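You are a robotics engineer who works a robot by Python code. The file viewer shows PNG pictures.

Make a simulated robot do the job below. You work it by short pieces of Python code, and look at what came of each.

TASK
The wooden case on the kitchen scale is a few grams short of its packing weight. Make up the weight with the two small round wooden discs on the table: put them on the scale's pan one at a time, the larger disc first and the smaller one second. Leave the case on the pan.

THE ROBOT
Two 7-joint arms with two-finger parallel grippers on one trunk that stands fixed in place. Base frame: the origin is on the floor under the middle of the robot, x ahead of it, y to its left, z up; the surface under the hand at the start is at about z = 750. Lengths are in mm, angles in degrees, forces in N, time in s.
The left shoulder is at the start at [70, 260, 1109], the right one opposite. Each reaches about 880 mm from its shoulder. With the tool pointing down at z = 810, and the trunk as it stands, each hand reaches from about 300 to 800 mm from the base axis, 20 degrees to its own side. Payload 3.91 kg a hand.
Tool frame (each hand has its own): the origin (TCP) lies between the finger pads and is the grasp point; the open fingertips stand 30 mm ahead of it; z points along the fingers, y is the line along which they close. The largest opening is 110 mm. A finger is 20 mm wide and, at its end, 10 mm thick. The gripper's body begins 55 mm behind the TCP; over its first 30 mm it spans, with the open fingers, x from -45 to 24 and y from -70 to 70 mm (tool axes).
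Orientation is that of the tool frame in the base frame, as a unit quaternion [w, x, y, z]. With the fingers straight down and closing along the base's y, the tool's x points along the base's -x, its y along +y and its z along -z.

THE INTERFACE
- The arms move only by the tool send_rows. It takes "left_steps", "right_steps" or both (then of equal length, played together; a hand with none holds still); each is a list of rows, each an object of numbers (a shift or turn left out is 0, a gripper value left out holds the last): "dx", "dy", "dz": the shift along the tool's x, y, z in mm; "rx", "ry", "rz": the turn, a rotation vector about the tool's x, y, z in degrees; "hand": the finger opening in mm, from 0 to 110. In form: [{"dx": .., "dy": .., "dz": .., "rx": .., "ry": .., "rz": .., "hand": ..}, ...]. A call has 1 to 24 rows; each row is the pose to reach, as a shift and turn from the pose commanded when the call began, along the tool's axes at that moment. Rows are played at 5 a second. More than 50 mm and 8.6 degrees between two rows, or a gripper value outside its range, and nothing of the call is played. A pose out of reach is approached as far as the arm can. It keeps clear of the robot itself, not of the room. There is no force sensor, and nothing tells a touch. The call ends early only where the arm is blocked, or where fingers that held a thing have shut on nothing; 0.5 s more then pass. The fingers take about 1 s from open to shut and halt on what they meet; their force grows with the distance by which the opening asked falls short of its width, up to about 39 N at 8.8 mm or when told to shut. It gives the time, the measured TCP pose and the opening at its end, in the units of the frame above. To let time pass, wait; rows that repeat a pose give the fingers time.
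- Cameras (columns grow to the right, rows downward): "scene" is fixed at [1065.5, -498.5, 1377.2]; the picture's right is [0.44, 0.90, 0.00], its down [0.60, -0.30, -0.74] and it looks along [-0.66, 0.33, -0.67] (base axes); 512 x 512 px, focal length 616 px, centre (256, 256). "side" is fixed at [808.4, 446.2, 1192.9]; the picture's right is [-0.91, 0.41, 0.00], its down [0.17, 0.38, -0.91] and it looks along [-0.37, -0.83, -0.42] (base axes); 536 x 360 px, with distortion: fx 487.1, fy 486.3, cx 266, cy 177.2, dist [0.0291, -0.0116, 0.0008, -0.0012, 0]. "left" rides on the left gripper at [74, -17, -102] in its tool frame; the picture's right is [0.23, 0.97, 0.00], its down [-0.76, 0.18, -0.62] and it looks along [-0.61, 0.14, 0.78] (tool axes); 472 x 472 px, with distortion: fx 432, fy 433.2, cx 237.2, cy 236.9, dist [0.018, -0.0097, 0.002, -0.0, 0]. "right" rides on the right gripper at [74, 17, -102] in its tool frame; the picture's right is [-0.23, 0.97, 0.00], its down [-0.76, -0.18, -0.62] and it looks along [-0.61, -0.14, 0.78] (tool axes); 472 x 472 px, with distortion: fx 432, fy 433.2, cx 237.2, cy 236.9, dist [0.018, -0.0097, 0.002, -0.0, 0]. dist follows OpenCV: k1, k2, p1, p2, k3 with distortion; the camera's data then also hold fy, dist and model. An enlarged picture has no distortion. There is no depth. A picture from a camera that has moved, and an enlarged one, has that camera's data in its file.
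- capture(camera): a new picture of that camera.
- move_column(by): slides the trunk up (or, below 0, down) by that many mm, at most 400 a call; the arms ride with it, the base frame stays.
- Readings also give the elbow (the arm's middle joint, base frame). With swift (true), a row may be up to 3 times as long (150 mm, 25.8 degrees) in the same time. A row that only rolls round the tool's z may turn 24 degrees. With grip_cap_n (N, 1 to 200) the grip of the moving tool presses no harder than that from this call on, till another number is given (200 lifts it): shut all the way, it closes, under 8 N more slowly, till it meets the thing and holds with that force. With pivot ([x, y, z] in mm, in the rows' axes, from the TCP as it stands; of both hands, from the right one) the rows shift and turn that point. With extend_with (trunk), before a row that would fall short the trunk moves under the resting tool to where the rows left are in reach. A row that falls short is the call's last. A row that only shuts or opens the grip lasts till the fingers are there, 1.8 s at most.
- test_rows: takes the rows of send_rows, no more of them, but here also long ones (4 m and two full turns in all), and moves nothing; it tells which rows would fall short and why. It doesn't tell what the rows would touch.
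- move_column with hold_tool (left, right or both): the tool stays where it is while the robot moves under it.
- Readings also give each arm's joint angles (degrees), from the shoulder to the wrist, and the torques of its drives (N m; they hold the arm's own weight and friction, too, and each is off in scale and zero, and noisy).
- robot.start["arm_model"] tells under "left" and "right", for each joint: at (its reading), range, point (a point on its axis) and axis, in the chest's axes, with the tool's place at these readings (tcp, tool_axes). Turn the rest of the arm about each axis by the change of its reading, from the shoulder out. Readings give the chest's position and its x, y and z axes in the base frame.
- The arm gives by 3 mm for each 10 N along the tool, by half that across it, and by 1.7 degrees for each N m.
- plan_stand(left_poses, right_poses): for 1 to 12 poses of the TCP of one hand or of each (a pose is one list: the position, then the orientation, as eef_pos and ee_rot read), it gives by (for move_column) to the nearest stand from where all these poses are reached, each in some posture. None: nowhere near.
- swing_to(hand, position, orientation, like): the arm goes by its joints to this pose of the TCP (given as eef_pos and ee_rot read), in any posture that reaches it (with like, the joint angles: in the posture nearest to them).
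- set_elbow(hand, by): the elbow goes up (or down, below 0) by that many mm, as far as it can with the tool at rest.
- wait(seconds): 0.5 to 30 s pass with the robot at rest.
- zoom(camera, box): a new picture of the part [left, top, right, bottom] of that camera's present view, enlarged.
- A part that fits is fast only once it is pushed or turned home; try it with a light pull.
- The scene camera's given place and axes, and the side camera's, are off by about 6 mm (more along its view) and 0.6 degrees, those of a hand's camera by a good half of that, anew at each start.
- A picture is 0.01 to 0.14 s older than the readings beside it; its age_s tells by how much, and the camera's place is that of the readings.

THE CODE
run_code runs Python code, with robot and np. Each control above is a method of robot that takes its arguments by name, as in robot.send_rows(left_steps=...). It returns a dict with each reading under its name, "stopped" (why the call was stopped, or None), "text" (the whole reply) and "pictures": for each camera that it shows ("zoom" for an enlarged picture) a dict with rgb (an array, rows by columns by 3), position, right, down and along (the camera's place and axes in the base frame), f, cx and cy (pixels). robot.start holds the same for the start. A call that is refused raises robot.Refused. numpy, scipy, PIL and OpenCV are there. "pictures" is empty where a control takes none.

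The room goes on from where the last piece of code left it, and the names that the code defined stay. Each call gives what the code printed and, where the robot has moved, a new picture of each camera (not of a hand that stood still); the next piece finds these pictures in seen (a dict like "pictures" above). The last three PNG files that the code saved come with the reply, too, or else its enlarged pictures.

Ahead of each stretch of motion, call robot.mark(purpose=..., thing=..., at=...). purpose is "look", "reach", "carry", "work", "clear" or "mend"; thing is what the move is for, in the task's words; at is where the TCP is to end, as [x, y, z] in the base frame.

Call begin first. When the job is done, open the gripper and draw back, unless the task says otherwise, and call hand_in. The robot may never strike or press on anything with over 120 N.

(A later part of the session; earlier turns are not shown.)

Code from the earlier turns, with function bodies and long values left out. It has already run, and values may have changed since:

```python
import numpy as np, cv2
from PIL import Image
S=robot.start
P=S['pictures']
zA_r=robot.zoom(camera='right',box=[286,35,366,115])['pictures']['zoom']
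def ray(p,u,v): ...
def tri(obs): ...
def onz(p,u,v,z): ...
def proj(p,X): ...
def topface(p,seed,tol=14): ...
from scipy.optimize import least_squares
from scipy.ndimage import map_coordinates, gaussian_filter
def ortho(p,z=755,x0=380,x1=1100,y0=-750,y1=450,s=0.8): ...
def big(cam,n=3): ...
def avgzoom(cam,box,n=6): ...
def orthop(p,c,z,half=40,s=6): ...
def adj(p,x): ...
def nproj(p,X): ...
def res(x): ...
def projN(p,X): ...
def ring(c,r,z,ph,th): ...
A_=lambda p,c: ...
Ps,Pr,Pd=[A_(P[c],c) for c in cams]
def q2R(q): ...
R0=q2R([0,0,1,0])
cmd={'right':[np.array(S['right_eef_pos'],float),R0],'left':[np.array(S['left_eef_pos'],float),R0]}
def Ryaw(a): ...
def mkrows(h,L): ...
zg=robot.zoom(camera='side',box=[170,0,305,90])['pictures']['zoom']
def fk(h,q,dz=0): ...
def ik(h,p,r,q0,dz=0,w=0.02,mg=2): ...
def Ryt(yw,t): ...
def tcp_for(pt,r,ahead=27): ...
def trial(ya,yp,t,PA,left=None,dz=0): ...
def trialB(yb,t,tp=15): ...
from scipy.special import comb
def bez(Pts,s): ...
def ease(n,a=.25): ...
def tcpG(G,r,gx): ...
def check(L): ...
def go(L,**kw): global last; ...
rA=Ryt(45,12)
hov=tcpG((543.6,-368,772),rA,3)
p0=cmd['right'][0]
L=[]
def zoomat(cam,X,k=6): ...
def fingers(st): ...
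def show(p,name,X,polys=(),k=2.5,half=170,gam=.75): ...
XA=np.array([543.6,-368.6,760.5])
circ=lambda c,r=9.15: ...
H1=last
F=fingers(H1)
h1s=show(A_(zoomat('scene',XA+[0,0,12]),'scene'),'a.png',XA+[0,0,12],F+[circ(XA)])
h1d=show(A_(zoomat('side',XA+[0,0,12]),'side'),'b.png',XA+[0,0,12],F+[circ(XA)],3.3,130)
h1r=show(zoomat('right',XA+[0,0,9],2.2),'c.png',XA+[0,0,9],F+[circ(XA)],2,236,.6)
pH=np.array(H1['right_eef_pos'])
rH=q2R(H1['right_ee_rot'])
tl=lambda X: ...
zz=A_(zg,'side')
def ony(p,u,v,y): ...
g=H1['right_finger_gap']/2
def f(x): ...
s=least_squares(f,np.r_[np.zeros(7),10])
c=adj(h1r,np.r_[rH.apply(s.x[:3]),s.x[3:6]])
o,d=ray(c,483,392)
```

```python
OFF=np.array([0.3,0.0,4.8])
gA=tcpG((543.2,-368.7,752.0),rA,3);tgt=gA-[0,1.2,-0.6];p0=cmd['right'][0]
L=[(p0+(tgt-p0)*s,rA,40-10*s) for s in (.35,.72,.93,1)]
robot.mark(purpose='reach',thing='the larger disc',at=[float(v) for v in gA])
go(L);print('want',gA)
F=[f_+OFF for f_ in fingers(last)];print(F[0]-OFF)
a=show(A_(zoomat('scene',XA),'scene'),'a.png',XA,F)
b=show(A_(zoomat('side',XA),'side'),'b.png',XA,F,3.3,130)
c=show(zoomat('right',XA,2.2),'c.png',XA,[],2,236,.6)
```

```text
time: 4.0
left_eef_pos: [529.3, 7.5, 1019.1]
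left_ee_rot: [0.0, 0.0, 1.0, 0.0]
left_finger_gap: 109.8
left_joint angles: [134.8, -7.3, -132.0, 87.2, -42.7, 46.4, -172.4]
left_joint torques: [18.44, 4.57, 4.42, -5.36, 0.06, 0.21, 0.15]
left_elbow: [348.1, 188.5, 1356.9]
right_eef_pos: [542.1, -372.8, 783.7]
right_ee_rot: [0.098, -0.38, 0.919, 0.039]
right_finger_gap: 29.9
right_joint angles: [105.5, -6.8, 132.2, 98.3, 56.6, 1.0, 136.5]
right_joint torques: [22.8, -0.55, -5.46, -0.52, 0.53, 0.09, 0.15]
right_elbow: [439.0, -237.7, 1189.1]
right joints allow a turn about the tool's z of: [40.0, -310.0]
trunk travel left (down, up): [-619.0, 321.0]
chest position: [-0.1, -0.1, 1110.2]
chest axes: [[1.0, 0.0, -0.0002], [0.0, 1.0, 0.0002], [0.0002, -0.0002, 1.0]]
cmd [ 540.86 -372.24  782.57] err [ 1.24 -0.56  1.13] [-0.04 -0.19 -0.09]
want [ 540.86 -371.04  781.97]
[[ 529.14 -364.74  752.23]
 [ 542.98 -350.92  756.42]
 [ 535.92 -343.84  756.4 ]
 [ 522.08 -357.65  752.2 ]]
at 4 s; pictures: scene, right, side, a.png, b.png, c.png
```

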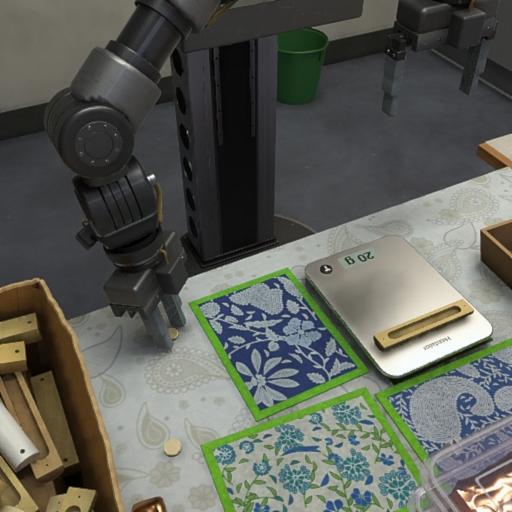

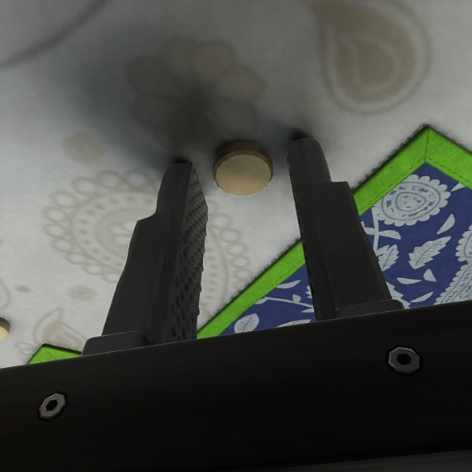

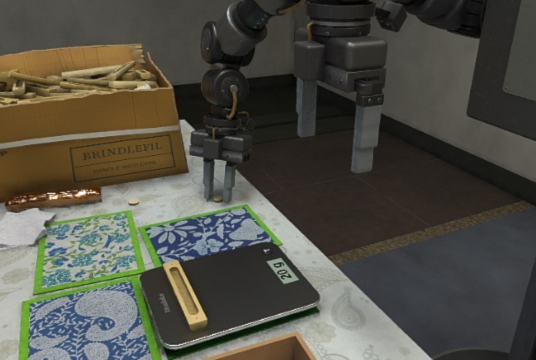

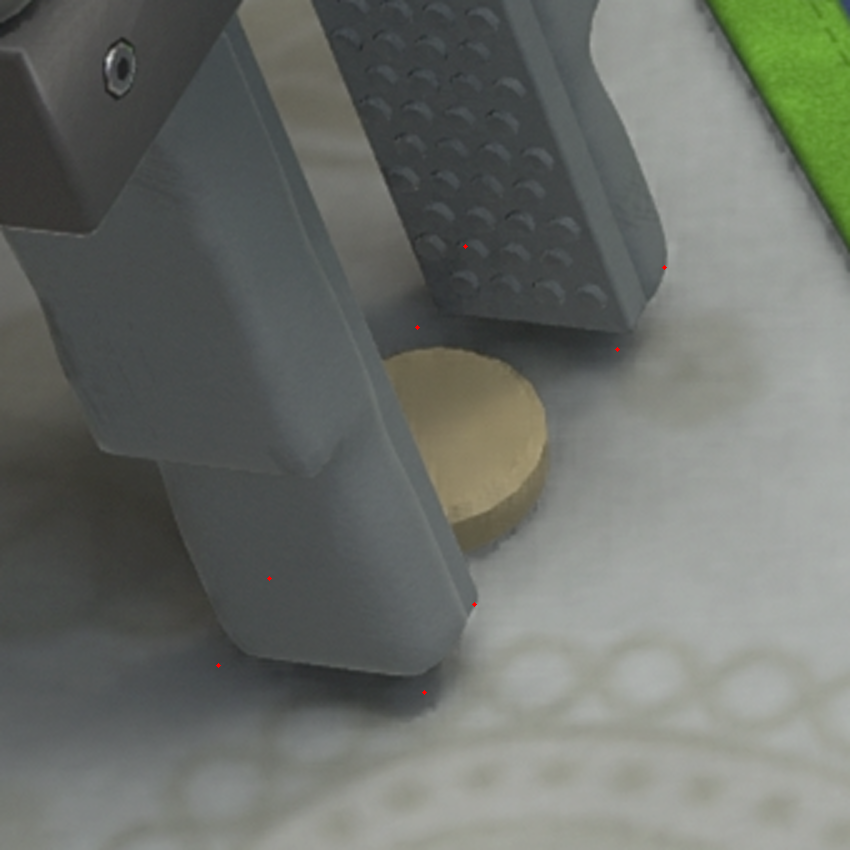

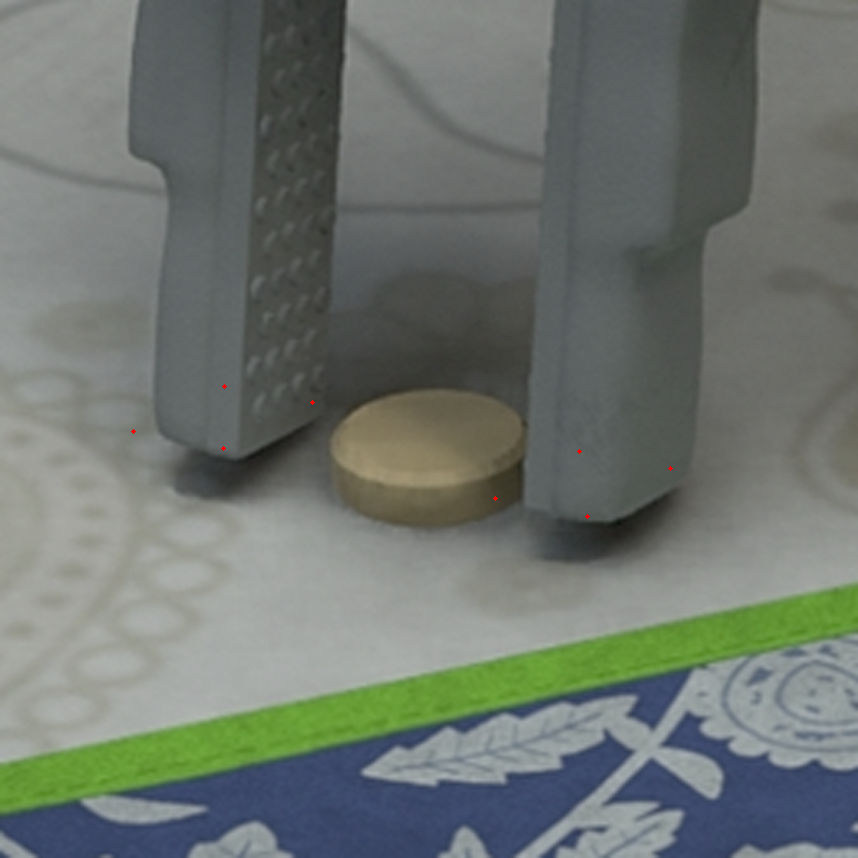

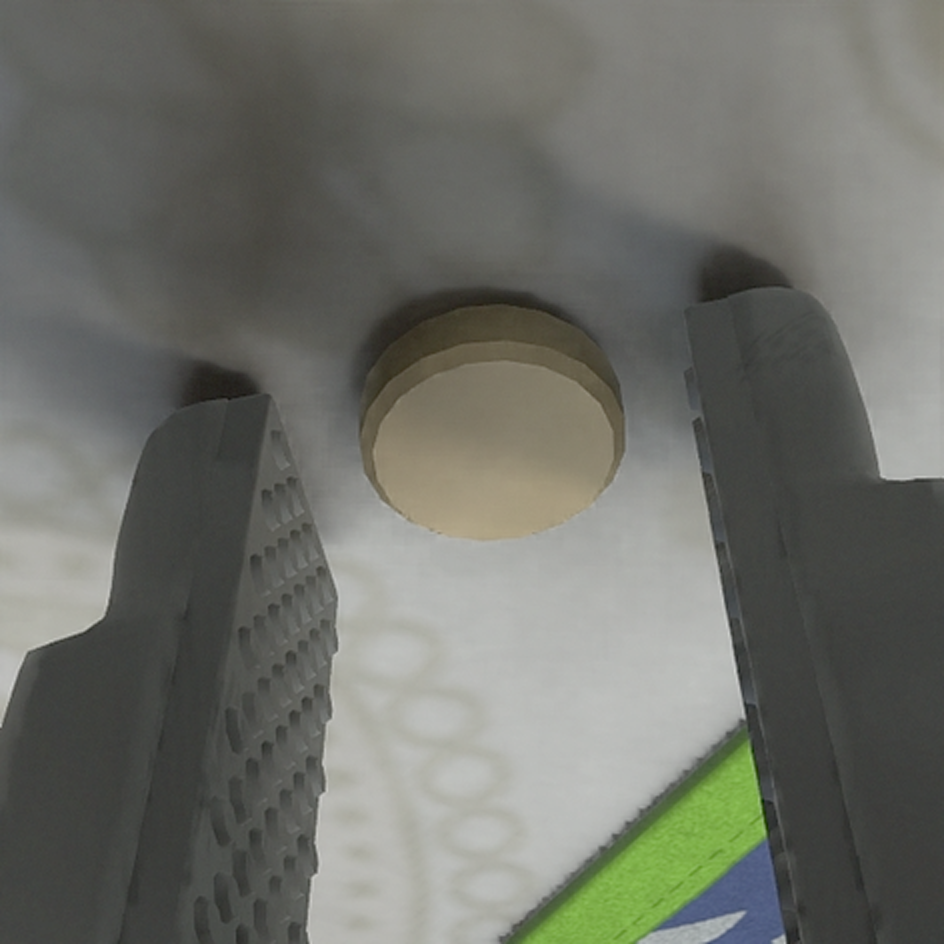

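```python
X1,e1=tri([(a,629,332),(b,525,511)]);X2,e2=tri([(a,479,597),(b,237,459)])
m=(X1+X2)/2;print(X1,X2,e1,e2)
tipc=m+rA.apply([9.7,0,0]);print('tip centre (cam frame)',tipc,'low corner',m+rA.apply([19.5,0,0]))
print('disc mid in tool axes from tip centre',rA.inv().apply(XA-[0,0,3]-tipc))
print('cam frame minus commanded',tipc-(cmd['right'][0]+rA.apply([0,0,30])))
print('  at hover',np.array([552.65,-357.7,778.72])+rA.apply([9.7,0,0])-(hov+rA.apply([0,0,30])))
```

```text
[ 540.86 -349.07  760.17] [ 563.19 -371.27  760.29] [0.1, 0.1] [0.1, 0.1]
tip centre (cam frame) [ 545.32 -366.88  758.21] low corner [ 538.54 -373.66  756.18]
disc mid in tool axes from tip centre [ 2.52 -0.    0.19]
cam frame minus commanded [0.04 0.94 4.99]
  at hover [0.27 1.52 4.08]
at 4 s; pictures: none, as the robot has not moved
```

```python
pg=cmd['right'][0]-[0,0,1.1]
go([(pg,rA,25),(pg,rA,0)],grip_cap_n=13)
gapA=last['right_finger_gap'];graspA=pg.copy()
if 16<gapA<23:
    rP=Ryt(112,12)
    # disc centre rides at tool (2.5,0,29.1)
    place=tcpG((638,-92,0),rP,2.5);place[2]=pg[2]+20.7
    hovP=place+[0,0,7]
    L=[]
    for s in ease(16):
        k=np.clip((s-.04)/.8,0,1)
        L.append((bez([pg,pg+[0,0,70],(pg+hovP)/2+[0,0,45],hovP+[0,0,45],hovP],s),Ryt(45+67*k,12),None))
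    print(np.array([l[0] for l in L]))
    if check(L):
        robot.mark(purpose='carry',thing='the larger disc',at=[float(v) for v in place])
        go(L)
        XP=np.array([638,-92,786.])
        a=show(A_(zoomat('scene',XP),'scene'),'a.png',XP)
        b=show(A_(zoomat('side',XP),'side'),'b.png',XP,[],2.5,170)
        c=show(zoomat('right',XP,2.2),'c.png',XP,[],2,236,.6)
```

```text
time: 5.3
left_eef_pos: [529.2, 7.7, 1019.1]
left_ee_rot: [0.0, 0.0, 1.0, 0.0]
left_finger_gap: 109.8
left_joint angles: [134.8, -7.3, -132.0, 87.2, -42.7, 46.4, -172.4]
left_joint torques: [18.28, 4.79, 4.94, -4.9, 0.0, 0.29, 0.13]
left_elbow: [348.1, 188.5, 1356.9]
right_eef_pos: [540.5, -371.5, 781.0]
right_ee_rot: [0.097, -0.38, 0.919, 0.04]
right_finger_gap: 19.4
right_joint angles: [105.3, -6.7, 132.3, 98.1, 56.6, 1.0, 136.6]
right_joint torques: [22.48, 0.02, -5.86, -0.1, 0.57, 0.19, 0.17]
right_elbow: [442.0, -236.7, 1191.4]
right joints allow a turn about the tool's z of: [40.0, -310.0]
trunk travel left (down, up): [-619.0, 321.0]
chest position: [-0.2, 0.0, 1110.2]
chest axes: [[1.0, 0.0, -0.0001], [0.0, 1.0, 0.0], [0.0001, 0.0, 1.0]]
cmd [ 540.86 -372.24  781.47] err [-0.36  0.74 -0.47] [ 0.02 -0.04 -0.07]
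[[ 540.93 -372.05  785.54]
 [ 541.79 -369.62  795.96]
 [ 544.8  -361.18  808.81]
 [ 550.63 -344.83  820.4 ]
 [ 558.68 -322.23  829.03]
 [ 568.3  -295.19  835.02]
 [ 578.98 -265.21  838.88]
 [ 590.19 -233.75  840.95]
 [ 601.39 -202.3   841.43]
 [ 612.06 -172.33  840.37]
 [ 621.68 -145.33  837.65]
 [ 629.71 -122.77  832.99]
 [ 635.52 -106.48  826.2 ]
 [ 638.5   -98.09  818.31]
 [ 639.36  -95.69  811.74]
 [ 639.42  -95.52  809.17]]
16 rows, max step [33.46  6.4 ] every row is in reach
time: 8.8
left_eef_pos: [529.5, 7.8, 1019.1]
left_ee_rot: [0.0, 0.0, 1.0, 0.0]
left_finger_gap: 109.8
left_joint angles: [134.9, -7.3, -132.0, 87.1, -42.7, 46.6, -172.5]
left_joint torques: [18.16, 5.12, 4.82, -5.31, -0.04, 0.19, 0.14]
left_elbow: [350.2, 190.7, 1356.6]
right_eef_pos: [640.8, -94.4, 808.6]
right_ee_rot: [-0.06, 0.823, -0.557, -0.088]
right_finger_gap: 19.4
right_joint angles: [99.7, -21.4, 139.7, 51.3, 68.0, 27.5, 127.7]
right_joint torques: [25.71, 1.61, -3.66, -2.84, 0.57, 0.1, 0.1]
right_elbow: [428.8, -141.9, 1146.0]
right joints allow a turn about the tool's z of: [50.0, -310.0]
trunk travel left (down, up): [-619.0, 321.0]
chest position: [0.3, 0.5, 1109.0]
chest axes: [[1.0, 0.0, -0.0004], [0.0, 1.0, -0.0001], [0.0004, 0.0001, 1.0]]
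cmd [639.42 -95.52 809.17] err [ 1.38  1.12 -0.57] [ 0.23  0.05 -0.18]
at 9 s; pictures: scene, right, side, a.png, b.png, c.png
```

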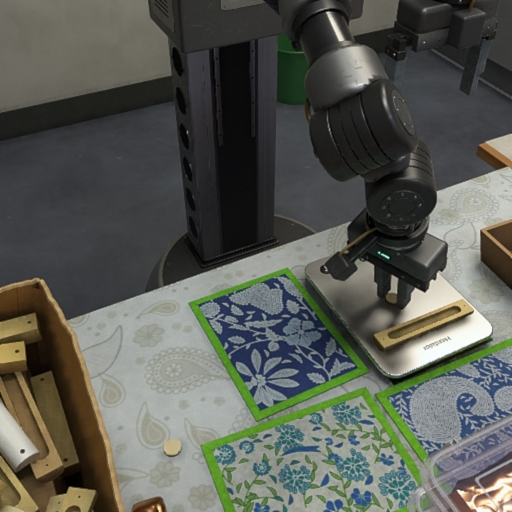

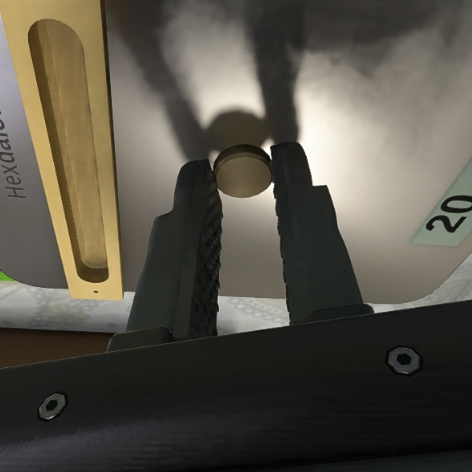

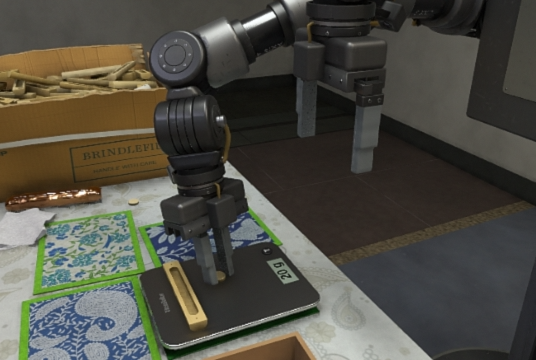

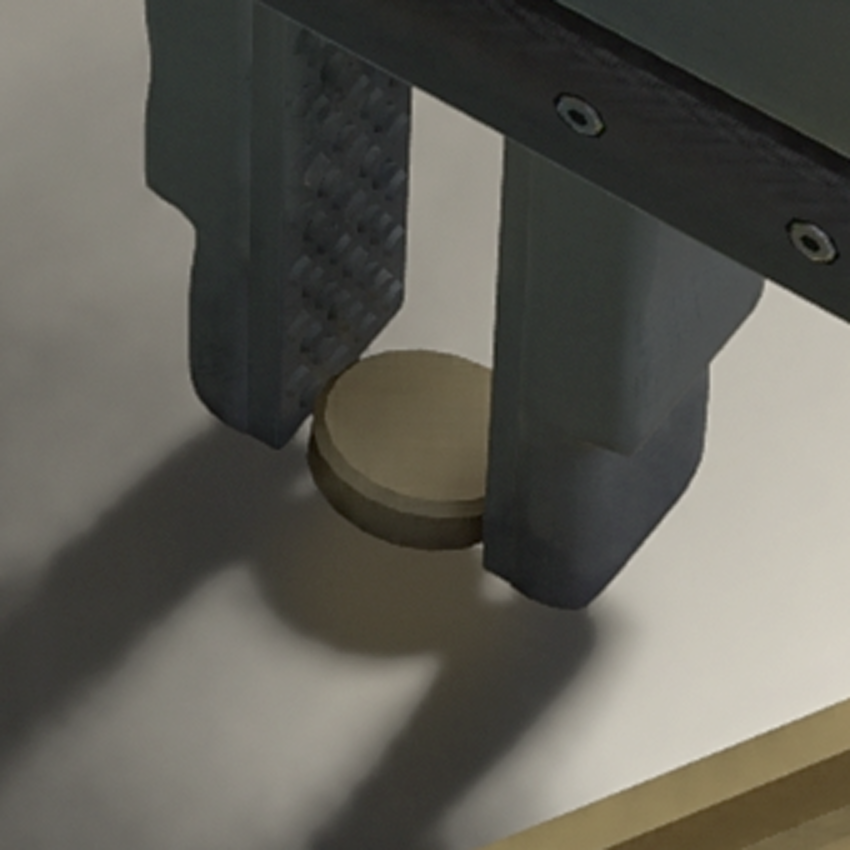

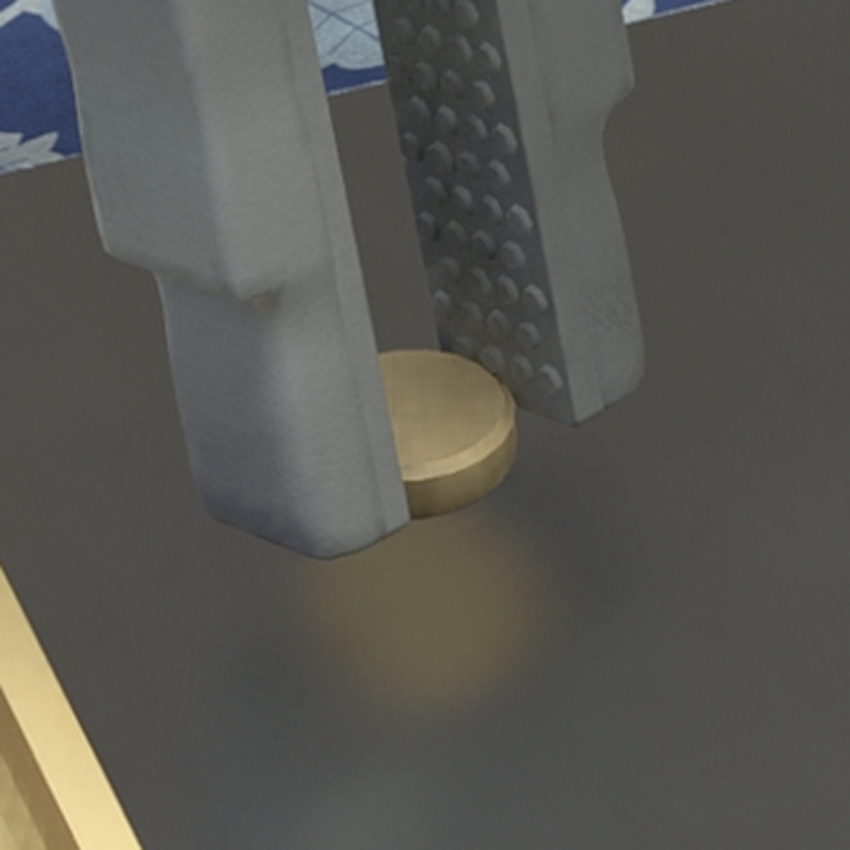

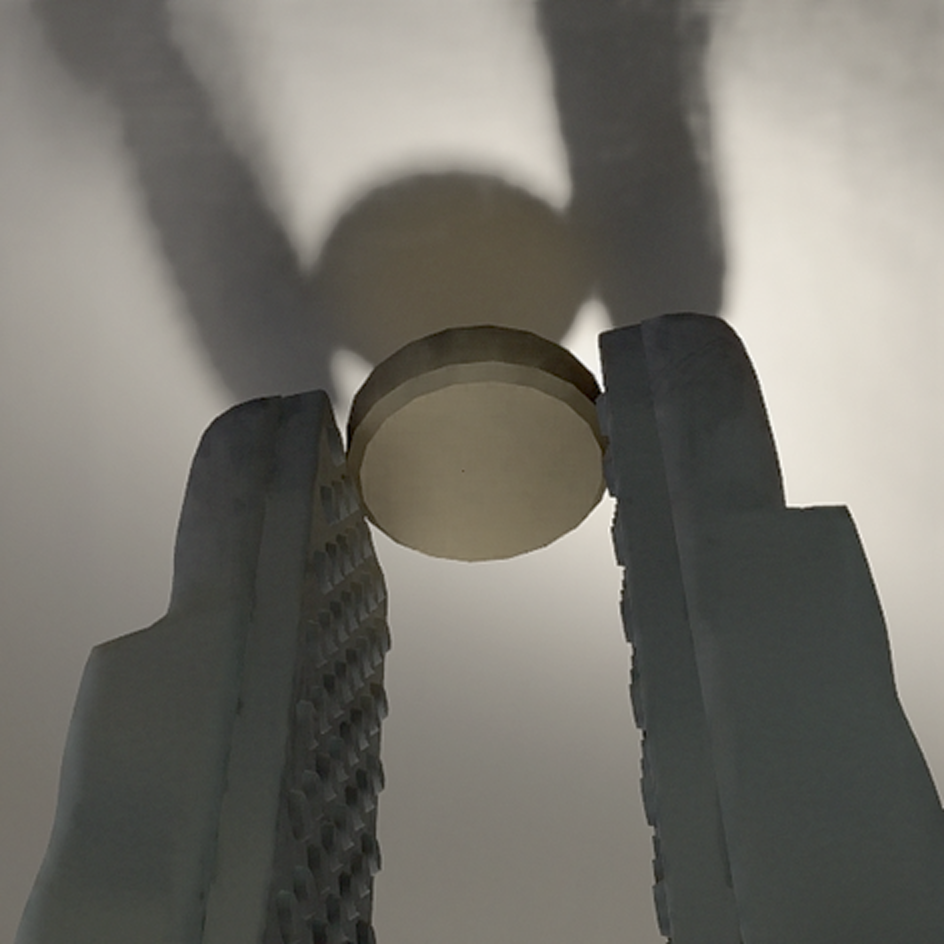

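```python
heldA=c
print('disc top',tri([(a,417,425),(b,414,407)]))
# pan height from the printed name
Xn=np.array([722,-85,775.])
ps,pd_=A_(zoomat('scene',Xn),'scene'),A_(zoomat('side',Xn),'side')
best=[]
for z in np.arange(772,779,.25):
    o=[]
    for p in (ps,pd_):
        g=orthop(p,Xn,z,26,6).astype(float).mean(2);g=np.abs(gaussian_filter(g,1.5)-gaussian_filter(g,10));o.append(gaussian_filter(g,2)[100:215])
    best.append((np.corrcoef(o[0].ravel(),o[1].ravel())[0,1],z))
print(max(best))
XBc=np.array([697.7,-423.7,760.4])
for yb in (135,145,155,165):
    rB=Ryt(yb,-12);gB=tcpG((697.5,-424,752),rB,-3)
    q,e=ik('right',gB,rB,np.array(last['right_joint angles']),w=.005,mg=3);pts=fk('right',q)[2]
    body=np.array([[x,y,z] for x in(-24,24) for y in (-56,56) for z in (-55,-110)])
    bb=gB+rB.apply(body)
    print(yb,round(e,1),q,'\n   J5',pts[4],'J6',pts[5],'J7',pts[6],'cam',gB+rB.apply([78,17,-106]),'body',bb[bb[:,1].argmin()])
zk=robot.zoom(camera='side',box=[90,60,240,200])
zk=robot.zoom(camera='scene',box=[0,270,242,512])
```

```text
disc top (array([638.58, -93.74, 787.38]), [0.1, 0.1])
(np.float64(0.884309943991304), np.float64(775.25))
135 0.0 [ 93.89  -1.43 126.31  49.94  50.23  23.23  76.22] 
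   J5 [ 630.69 -399.21 1035.93] J6 [ 667.22 -393.71  967.81] J7 [ 675.3  -401.8   914.01] cam [ 721.51 -472.05  901.87] body [ 664.08 -469.78  840.76]
145 0.0 [ 93.58  -1.5  124.21  50.7   52.47  19.49  66.99] 
   J5 [ 628.2  -404.55 1037.15] J6 [ 662.42 -399.42  967.81] J7 [ 671.78 -405.99  914.01] cam [ 729.49 -467.15  901.87] body [ 672.54 -474.88  840.76]
155 0.0 [ 92.78  -1.26 121.19  50.25  55.81  15.65  58.79] 
   J5 [ 627.44 -411.08 1038.53] J6 [ 658.69 -405.89  967.81] J7 [ 669.04 -410.73  914.01] cam [ 736.5  -460.94  901.87] body [ 681.75 -478.45  840.76]
165 0.0 [ 92.17  -0.51 119.33  49.29  58.56  12.86  50.05] 
   J5 [ 627.04 -418.83 1039.39] J6 [ 656.14 -412.91  967.81] J7 [ 667.17 -415.87  914.01] cam [ 742.32 -453.61  901.87] body [ 691.45 -480.35  840.76]
at 9 s; pictures: 204_zoom.png, 205_zoom.png, 206_zoom.png
```

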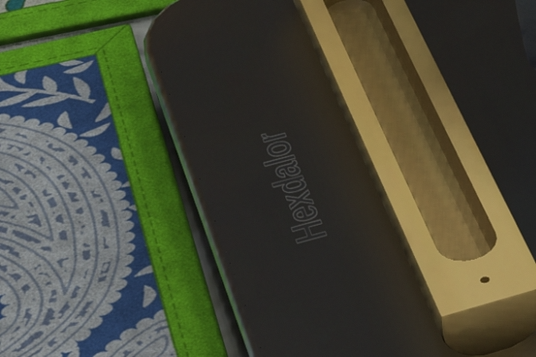

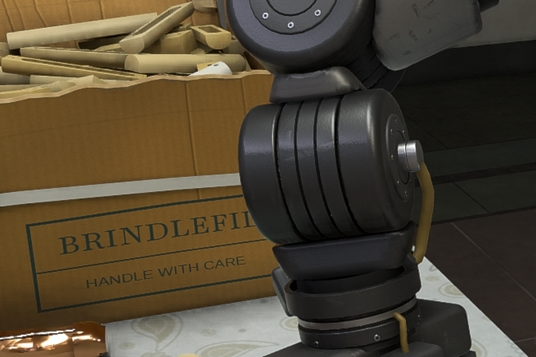

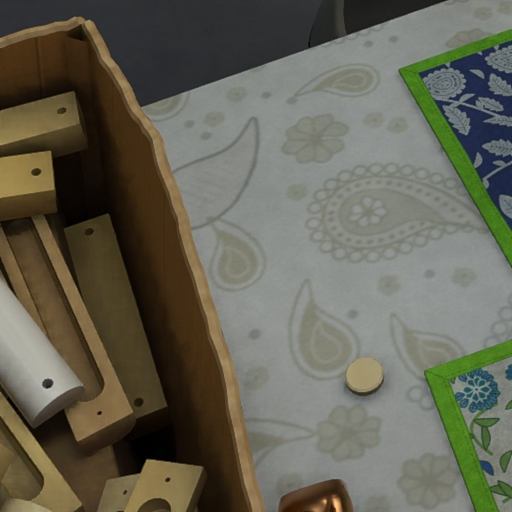

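```python
zks=A_(zk['pictures']['zoom'],'scene')
def curve_tri(p1,uv,p2,poly):
    poly=np.array(poly,float);ts=np.linspace(0,len(poly)-1,600)
    Q=np.stack([np.interp(ts,np.arange(len(poly)),poly[:,k]) for k in (0,1)],1)
    R=[tri([(p1,*uv),(p2,*q)]) for q in Q];return min(R,key=lambda r:r[1][0])
rim_side=(np.array([(510,262),(440,266),(380,267),(300,280),(230,292),(130,303),(60,312),(0,324)])+.5)/3-.5
for uv in [(160,135),(190,220),(216,300),(236,380),(251,450),(263,505)]: print('rim',curve_tri(zks,uv,Pd,rim_side))
tape_side=(np.array([(527,381),(260,408),(0,438)])+.5)/3-.5
for uv in [(165,220),(180,255),(196,292),(213,332)]: print('tape',curve_tri(Pr,uv,Pd,tape_side))
for uv in [(158,133),(190,232),(222,332)]: print('foot',onz(Pr,*uv,754.5))
pn=np.array(last['right_eef_pos'])+OFF;rn=q2R(last['right_ee_rot'])
Xc=pn+rn.apply([80,18,-110])
cs=show(A_(zoomat('scene',Xc),'scene'),'a.png',Xc,[[pn+rn.apply([74,17,-102]),pn+rn.apply([83,19,-114])]],2,250)
print('px per mm',cs['f']/((Xc-cs['position'])@cs['along']))
pl=np.array(last['left_eef_pos'])+OFF;Xl=pl+R0.apply([80,-18,-110])
cd=show(A_(zoomat('side',Xl,4),'side'),'b.png',Xl,[[pl+R0.apply([74,-17,-102]),pl+R0.apply([83,-19,-114])]],2,170)
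print('px per mm',cd['f']/((Xl-cd['position'])@cd['along']))
pts=fk('right',np.array(last['right_joint angles']))[2]+OFF
ce=show(A_(zoomat('side',pts[5],3),'side'),'c.png',pts[5],[pts[4:]],2,178)
print('px per mm',ce['f']/((pts[5]-ce['position'])@ce['along']))
```

```text
rim (array([ 681.22, -484.7 ,  964.53]), [0.0, 0.0])
rim (array([ 726.15, -484.79,  961.51]), [0.0, 0.0])
rim (array([ 763.44, -485.6 ,  958.4 ]), [0.0, 0.0])
rim (array([ 797.72, -488.25,  957.18]), [0.1, 0.1])
rim (array([ 824.57, -491.14,  956.02]), [0.0, 0.0])
rim (array([ 844.07, -493.19,  954.83]), [0.0, 0.0])
tape (array([ 582.86, -505.9 ,  868.83]), [2.2, 2.2])
tape (array([ 611.81, -502.91,  872.33]), [0.0, 0.0])
tape (array([ 651.03, -501.7 ,  874.01]), [0.0, 0.0])
tape (array([ 700.18, -500.56,  875.88]), [0.0, 0.0])
foot [ 562.82 -521.08  754.5 ]
foot [ 678.26 -525.91  754.5 ]
foot [ 846.22 -533.19  754.5 ]
px per mm 10.89442113841277
px per mm 7.141562085940153
px per mm 4.658134094244116
at 9 s; pictures: a.png, b.png, c.png
```

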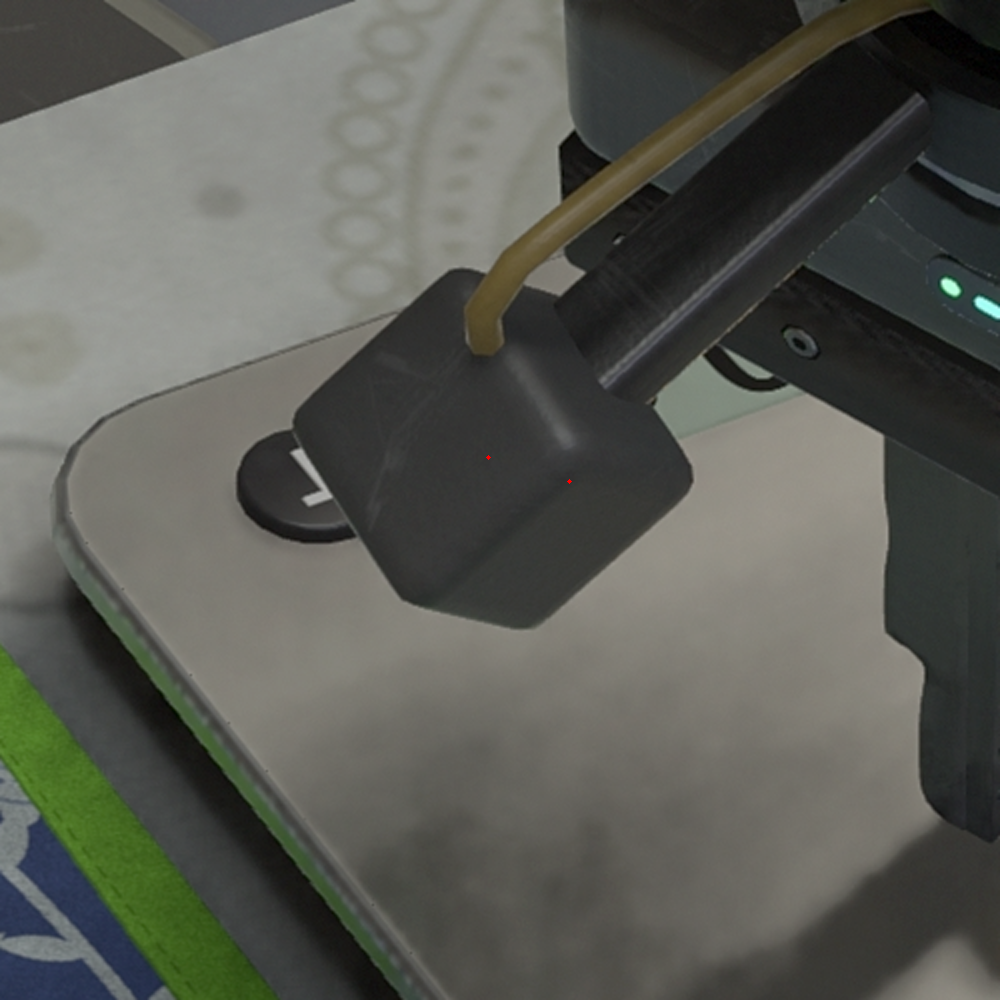

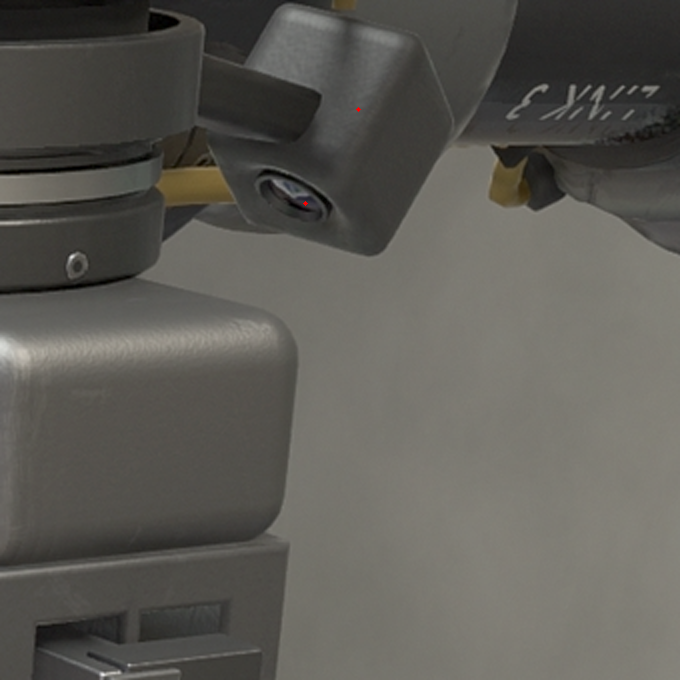

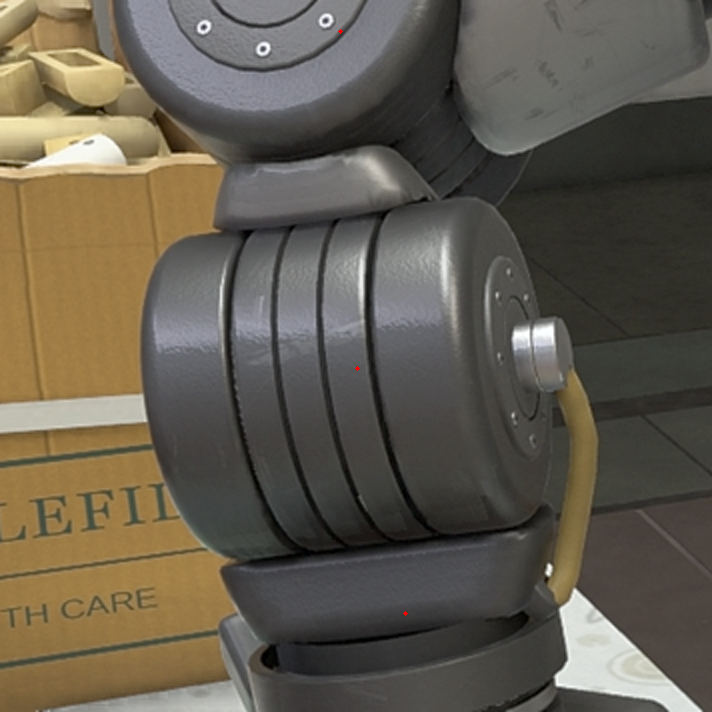

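```python
p0=cmd['right'][0].copy();pl_=p0-[0,0,6.0]
go([(p0-[0,0,3.8],rP,None),(pl_,rP,None)])
up=pl_+[0,-3,18]
robot.mark(purpose='clear',thing='the larger disc',at=[float(v) for v in up])
go([(pl_,rP,34),(pl_+[0,0,7],rP,34),(up,rP,34)])
z=robot.zoom(camera='side',box=[160,225,320,332])
z=robot.zoom(camera='scene',box=[320,230,470,380])
```

```text
time: 9.5
left_eef_pos: [529.3, 7.8, 1019.1]
left_ee_rot: [0.0, 0.0, 1.0, 0.0]
left_finger_gap: 109.8
left_joint angles: [134.9, -7.3, -132.0, 87.1, -42.7, 46.6, -172.5]
left_joint torques: [18.16, 4.83, 4.69, -5.31, 0.08, 0.31, 0.13]
left_elbow: [350.2, 190.7, 1356.6]
right_eef_pos: [640.2, -93.7, 802.8]
right_ee_rot: [-0.061, 0.823, -0.557, -0.089]
right_finger_gap: 19.4
right_joint angles: [98.9, -21.3, 139.8, 50.8, 67.4, 27.3, 127.5]
right_joint torques: [26.23, 1.51, -3.65, -2.65, 0.55, 0.14, 0.16]
right_elbow: [429.4, -138.8, 1142.1]
right joints allow a turn about the tool's z of: [50.0, -310.0]
trunk travel left (down, up): [-619.0, 321.0]
chest position: [0.1, 0.4, 1109.0]
chest axes: [[1.0, 0.0, -0.0002], [0.0, 1.0, 0.0], [0.0002, 0.0, 1.0]]
cmd [639.42 -95.52 803.17] err [ 0.78  1.82 -0.37] [ 0.39  0.08 -0.19]
time: 10.8
left_eef_pos: [529.1, 7.6, 1019.1]
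left_ee_rot: [0.0, 0.0, 1.0, 0.0]
left_finger_gap: 109.8
left_joint angles: [134.9, -7.3, -132.0, 87.1, -42.7, 46.6, -172.5]
left_joint torques: [18.65, 4.99, 4.45, -4.79, 0.05, 0.31, 0.18]
left_elbow: [350.2, 190.7, 1356.6]
right_eef_pos: [639.9, -98.8, 821.7]
right_ee_rot: [-0.057, 0.824, -0.557, -0.088]
right_finger_gap: 34.2
right_joint angles: [101.1, -21.4, 139.5, 52.1, 69.0, 28.2, 127.7]
right_joint torques: [25.46, 1.59, -3.85, -2.75, 0.68, 0.16, 0.14]
right_elbow: [429.0, -140.4, 1154.0]
right joints allow a turn about the tool's z of: [50.0, -310.0]
trunk travel left (down, up): [-619.0, 321.0]
chest position: [-0.1, 0.3, 1109.0]
chest axes: [[1.0, 0.0, 0.0], [0.0, 1.0, 0.0001], [0.0, -0.0001, 1.0]]
cmd [639.42 -98.52 821.17] err [ 0.48 -0.28  0.53] [-0.06  0.23 -0.09]
at 11 s; pictures: scene, right, side, 212_zoom.png, 213_zoom.png
```

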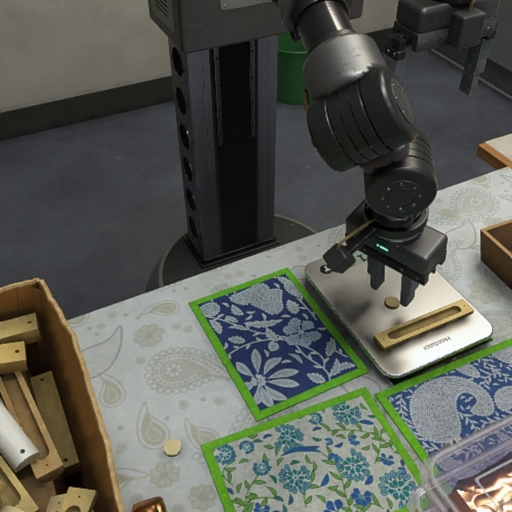

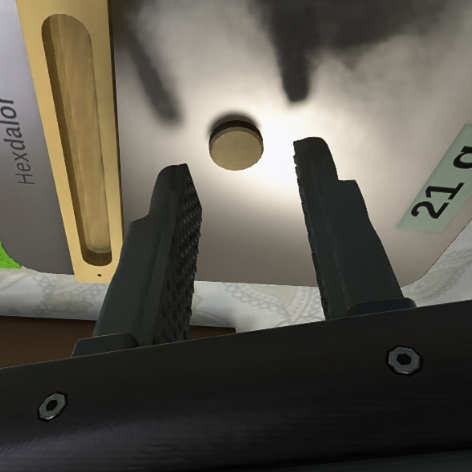

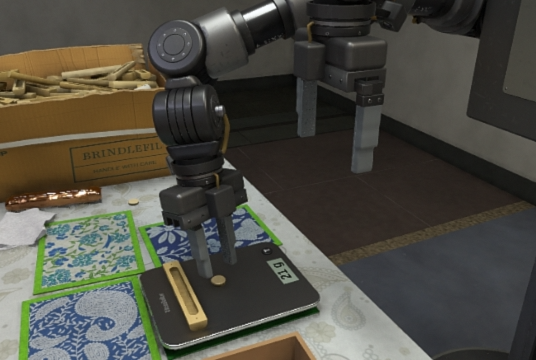

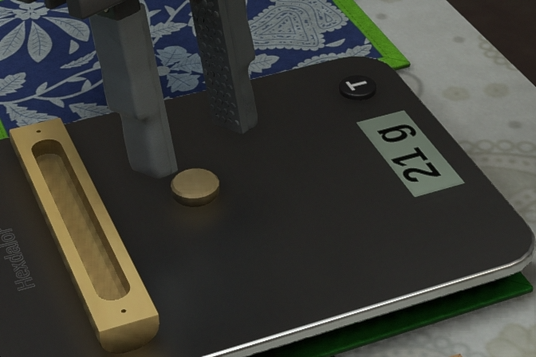

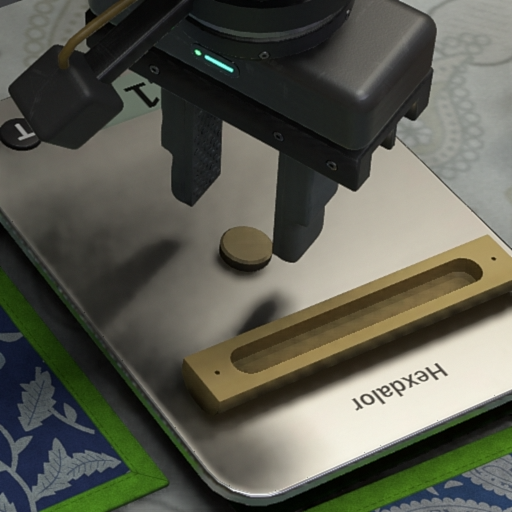

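```python
rB=Ryt(160,-12);gB=tcpG((697.5,-424.2,751.9),rB,-2.5);hovB=gB+[0,0,11];p0=cmd['right'][0].copy()
L=[]
for s in ease(15):
    ky=np.clip(s/.7,0,1);kt=np.clip((s-.2)/.55,0,1)
    L.append((bez([p0,p0+[0,-25,22],(p0+hovB)/2+[0,0,25],hovB+[0,8,35],hovB],s),Ryt(112+48*ky,12-24*kt),34))
body=np.array([[x,y,z] for x in(-24,24) for y in (-56,56) for z in (-55,-110)])
for p,r,_ in L: print(p,'body y %.0f cam y %.0f wrist y %.0f'%((p+r.apply(body))[:,1].min(),(p+r.apply([83,19,-114]))[1]-19,(p+r.apply([0,0,-190]))[1]-52))
# also test what follows
rP2=Ryt(275,-12);pl2=tcpG((636,-129,772.5),rP2,-2.5)
print(robot.test_rows(right_steps=mkrows('right',L+[(gB,rB,20),(gB+[0,30,35],rB,20),((gB+pl2)/2+[0,0,45],Ryt(220,-12),20),(pl2+[0,-20,25],rP2,20),(pl2,rP2,20)]))['text'])
if check(L):
    robot.mark(purpose='reach',thing='the smaller disc',at=[float(v) for v in gB])
    go(L)
    F=[f_+OFF for f_ in fingers(last)]
    a=show(A_(zoomat('scene',XBc+[0,0,8]),'scene'),'a.png',XBc+[0,0,8],F)
    b=show(A_(zoomat('side',XBc+[0,0,8]),'side'),'b.png',XBc+[0,0,8],F,3.3,130)
    c=show(zoomat('right',XBc,2.2),'c.png',XBc,[],2,236,.6)
```

```text
[ 639.47 -100.4   822.6 ] body y -165 cam y -223 wrist y -189
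[ 640.07 -107.68  826.06] body y -174 cam y -229 wrist y -195
[ 642.12 -123.24  829.77] body y -192 cam y -242 wrist y -209
[ 645.91 -147.26  832.31] body y -217 cam y -261 wrist y -229
[ 650.97 -176.95  833.34] body y -243 cam y -281 wrist y -248
[ 656.91 -210.59  833.06] body y -274 cam y -305 wrist y -272
[ 663.38 -246.66  831.67] body y -307 cam y -331 wrist y -300
[ 670.03 -283.54  829.25] body y -342 cam y -358 wrist y -331
[ 676.5  -319.56  825.83] body y -378 cam y -386 wrist y -362
[ 682.43 -352.98  821.34] body y -410 cam y -411 wrist y -394
[ 687.48 -381.96  815.62] body y -439 cam y -438 wrist y -420
[ 691.26 -404.39  808.55] body y -461 cam y -461 wrist y -443
[ 693.29 -417.42  801.02] body y -474 cam y -474 wrist y -456
[ 693.89 -422.13  795.05] body y -479 cam y -479 wrist y -461
[ 693.94 -422.9   792.76] body y -480 cam y -479 wrist y -461
every row is in reach
15 rows, max step [37.55  6.62] every row is in reach
time: 14.1
left_eef_pos: [529.3, 7.7, 1019.1]
left_ee_rot: [0.0, 0.0, 1.0, 0.0]
left_finger_gap: 109.8
left_joint angles: [134.9, -7.3, -132.0, 87.1, -42.7, 46.6, -172.5]
left_joint torques: [18.24, 4.7, 4.68, -4.9, 0.01, 0.29, 0.17]
left_elbow: [350.2, 190.7, 1356.6]
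right_eef_pos: [696.4, -423.4, 793.4]
right_ee_rot: [0.02, 0.98, -0.172, 0.101]
right_finger_gap: 34.2
right_joint angles: [90.6, -1.7, 110.0, 46.9, 64.8, 8.6, 61.0]
right_joint torques: [26.76, -0.26, -6.13, 0.35, -0.2, 0.06, 0.12]
right_elbow: [449.5, -276.0, 1100.9]
right joints allow a turn about the tool's z of: [140.0, -360.0]
trunk travel left (down, up): [-619.0, 321.0]
chest position: [0.1, 0.4, 1109.0]
chest axes: [[1.0, 0.0, -0.0002], [0.0, 1.0, 0.0], [0.0002, 0.0, 1.0]]
cmd [ 693.94 -422.9   792.76] err [ 2.46 -0.5   0.64] [-0.18  0.26  0.06]
at 14 s; pictures: scene, right, side, a.png, b.png, c.png
```

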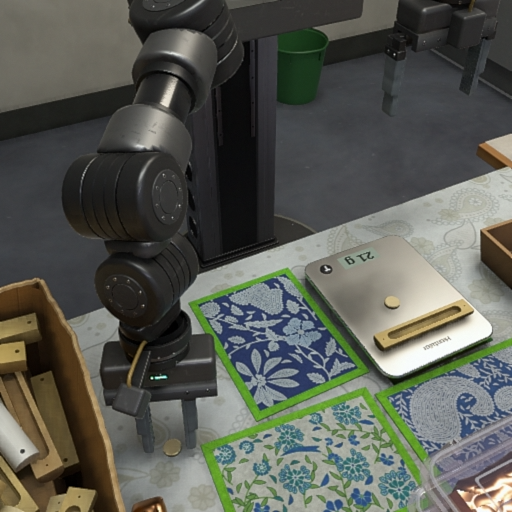

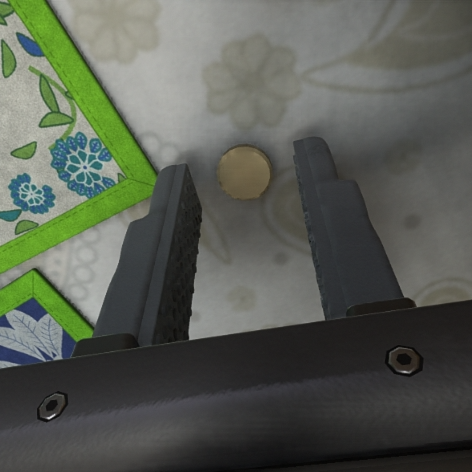

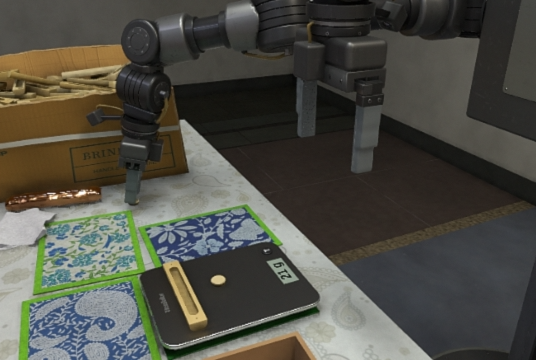

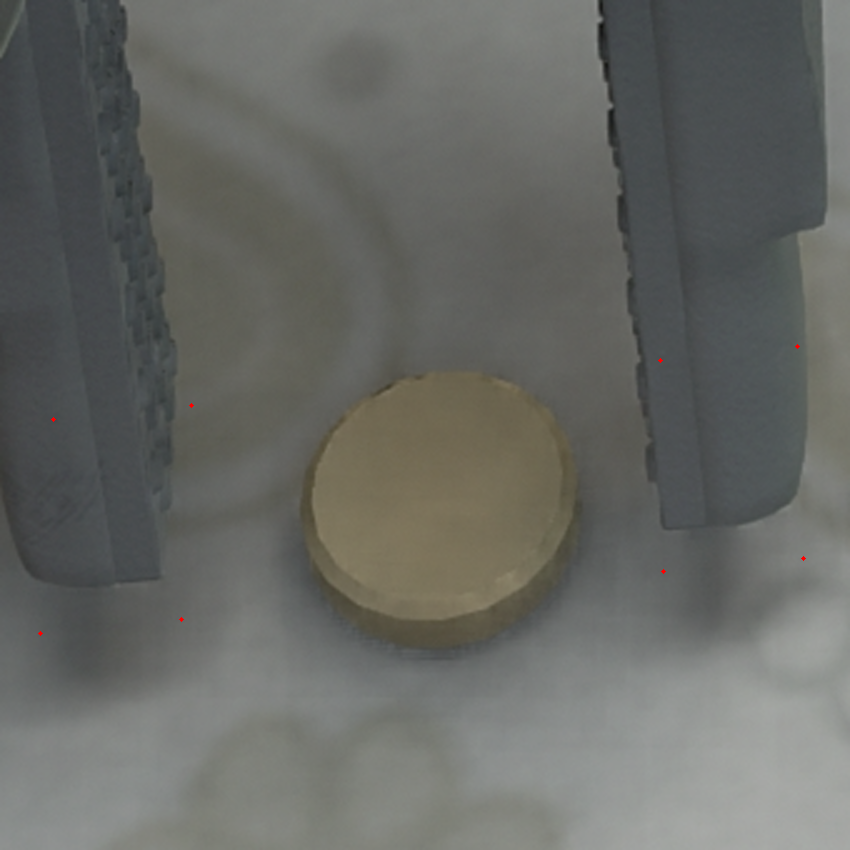

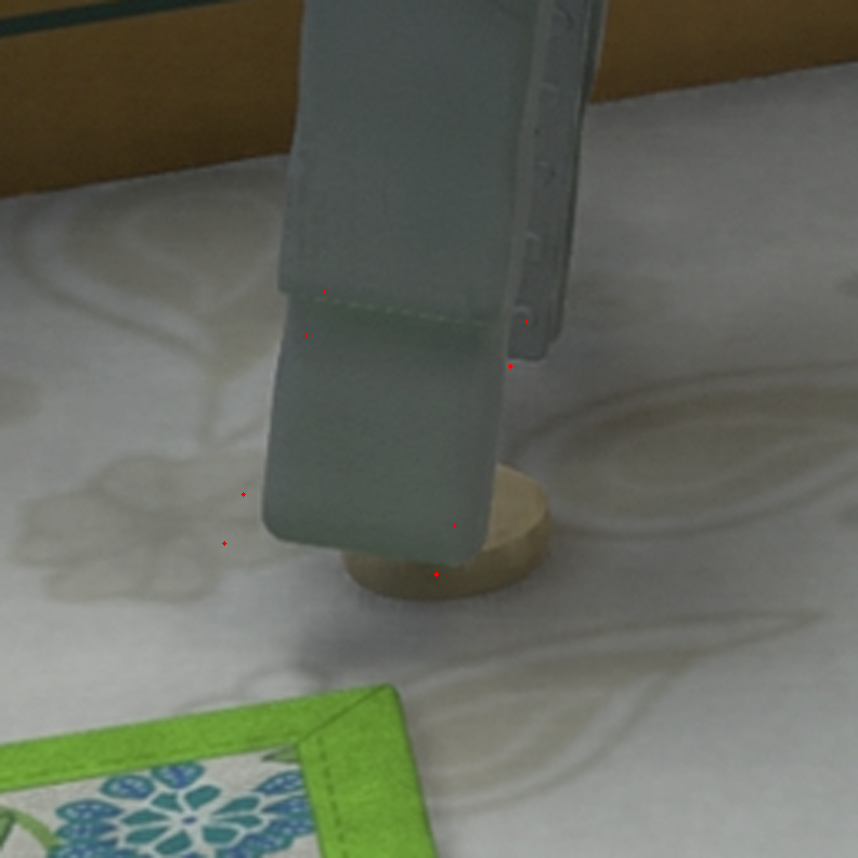

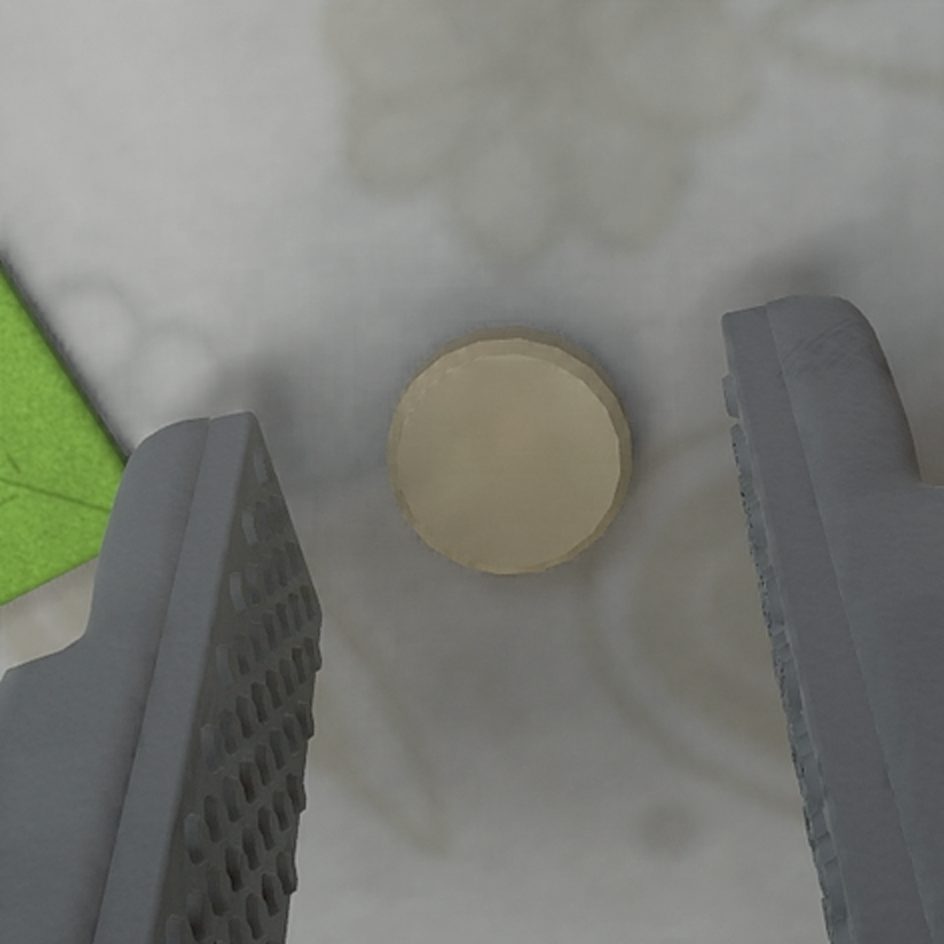

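```python
g=34.2/2+0.8
def f(x):
    Q=lambda xx,yy: x+rB.apply([xx,yy,0])
    return np.r_[projN(a,Q(9.7,g))-[161,579],projN(a,Q(9.7,-g))-[662,529],projN(b,Q(-9.7,g))-[546,362]]
s=least_squares(f,hovB+rB.apply([0,0,30])+OFF);tipc=s.x
print(tipc,s.fun,'minus commanded',tipc-(hovB+rB.apply([0,0,30])))
want=np.array([697.7,-423.7,754.45+0.6+7.2*np.sin(np.radians(12))])-rB.apply([-2.5,0,0])
dB=want-tipc;print('shift',dB)
```

```text
[ 698.93 -425.19  768.28] [-0.65 -0.19  0.2  -0.59 -0.92  0.84] minus commanded [-0.87 -0.15  4.86]
shift [  1.07   0.65 -11.22]
at 14 s; pictures: none, as the robot has not moved
```

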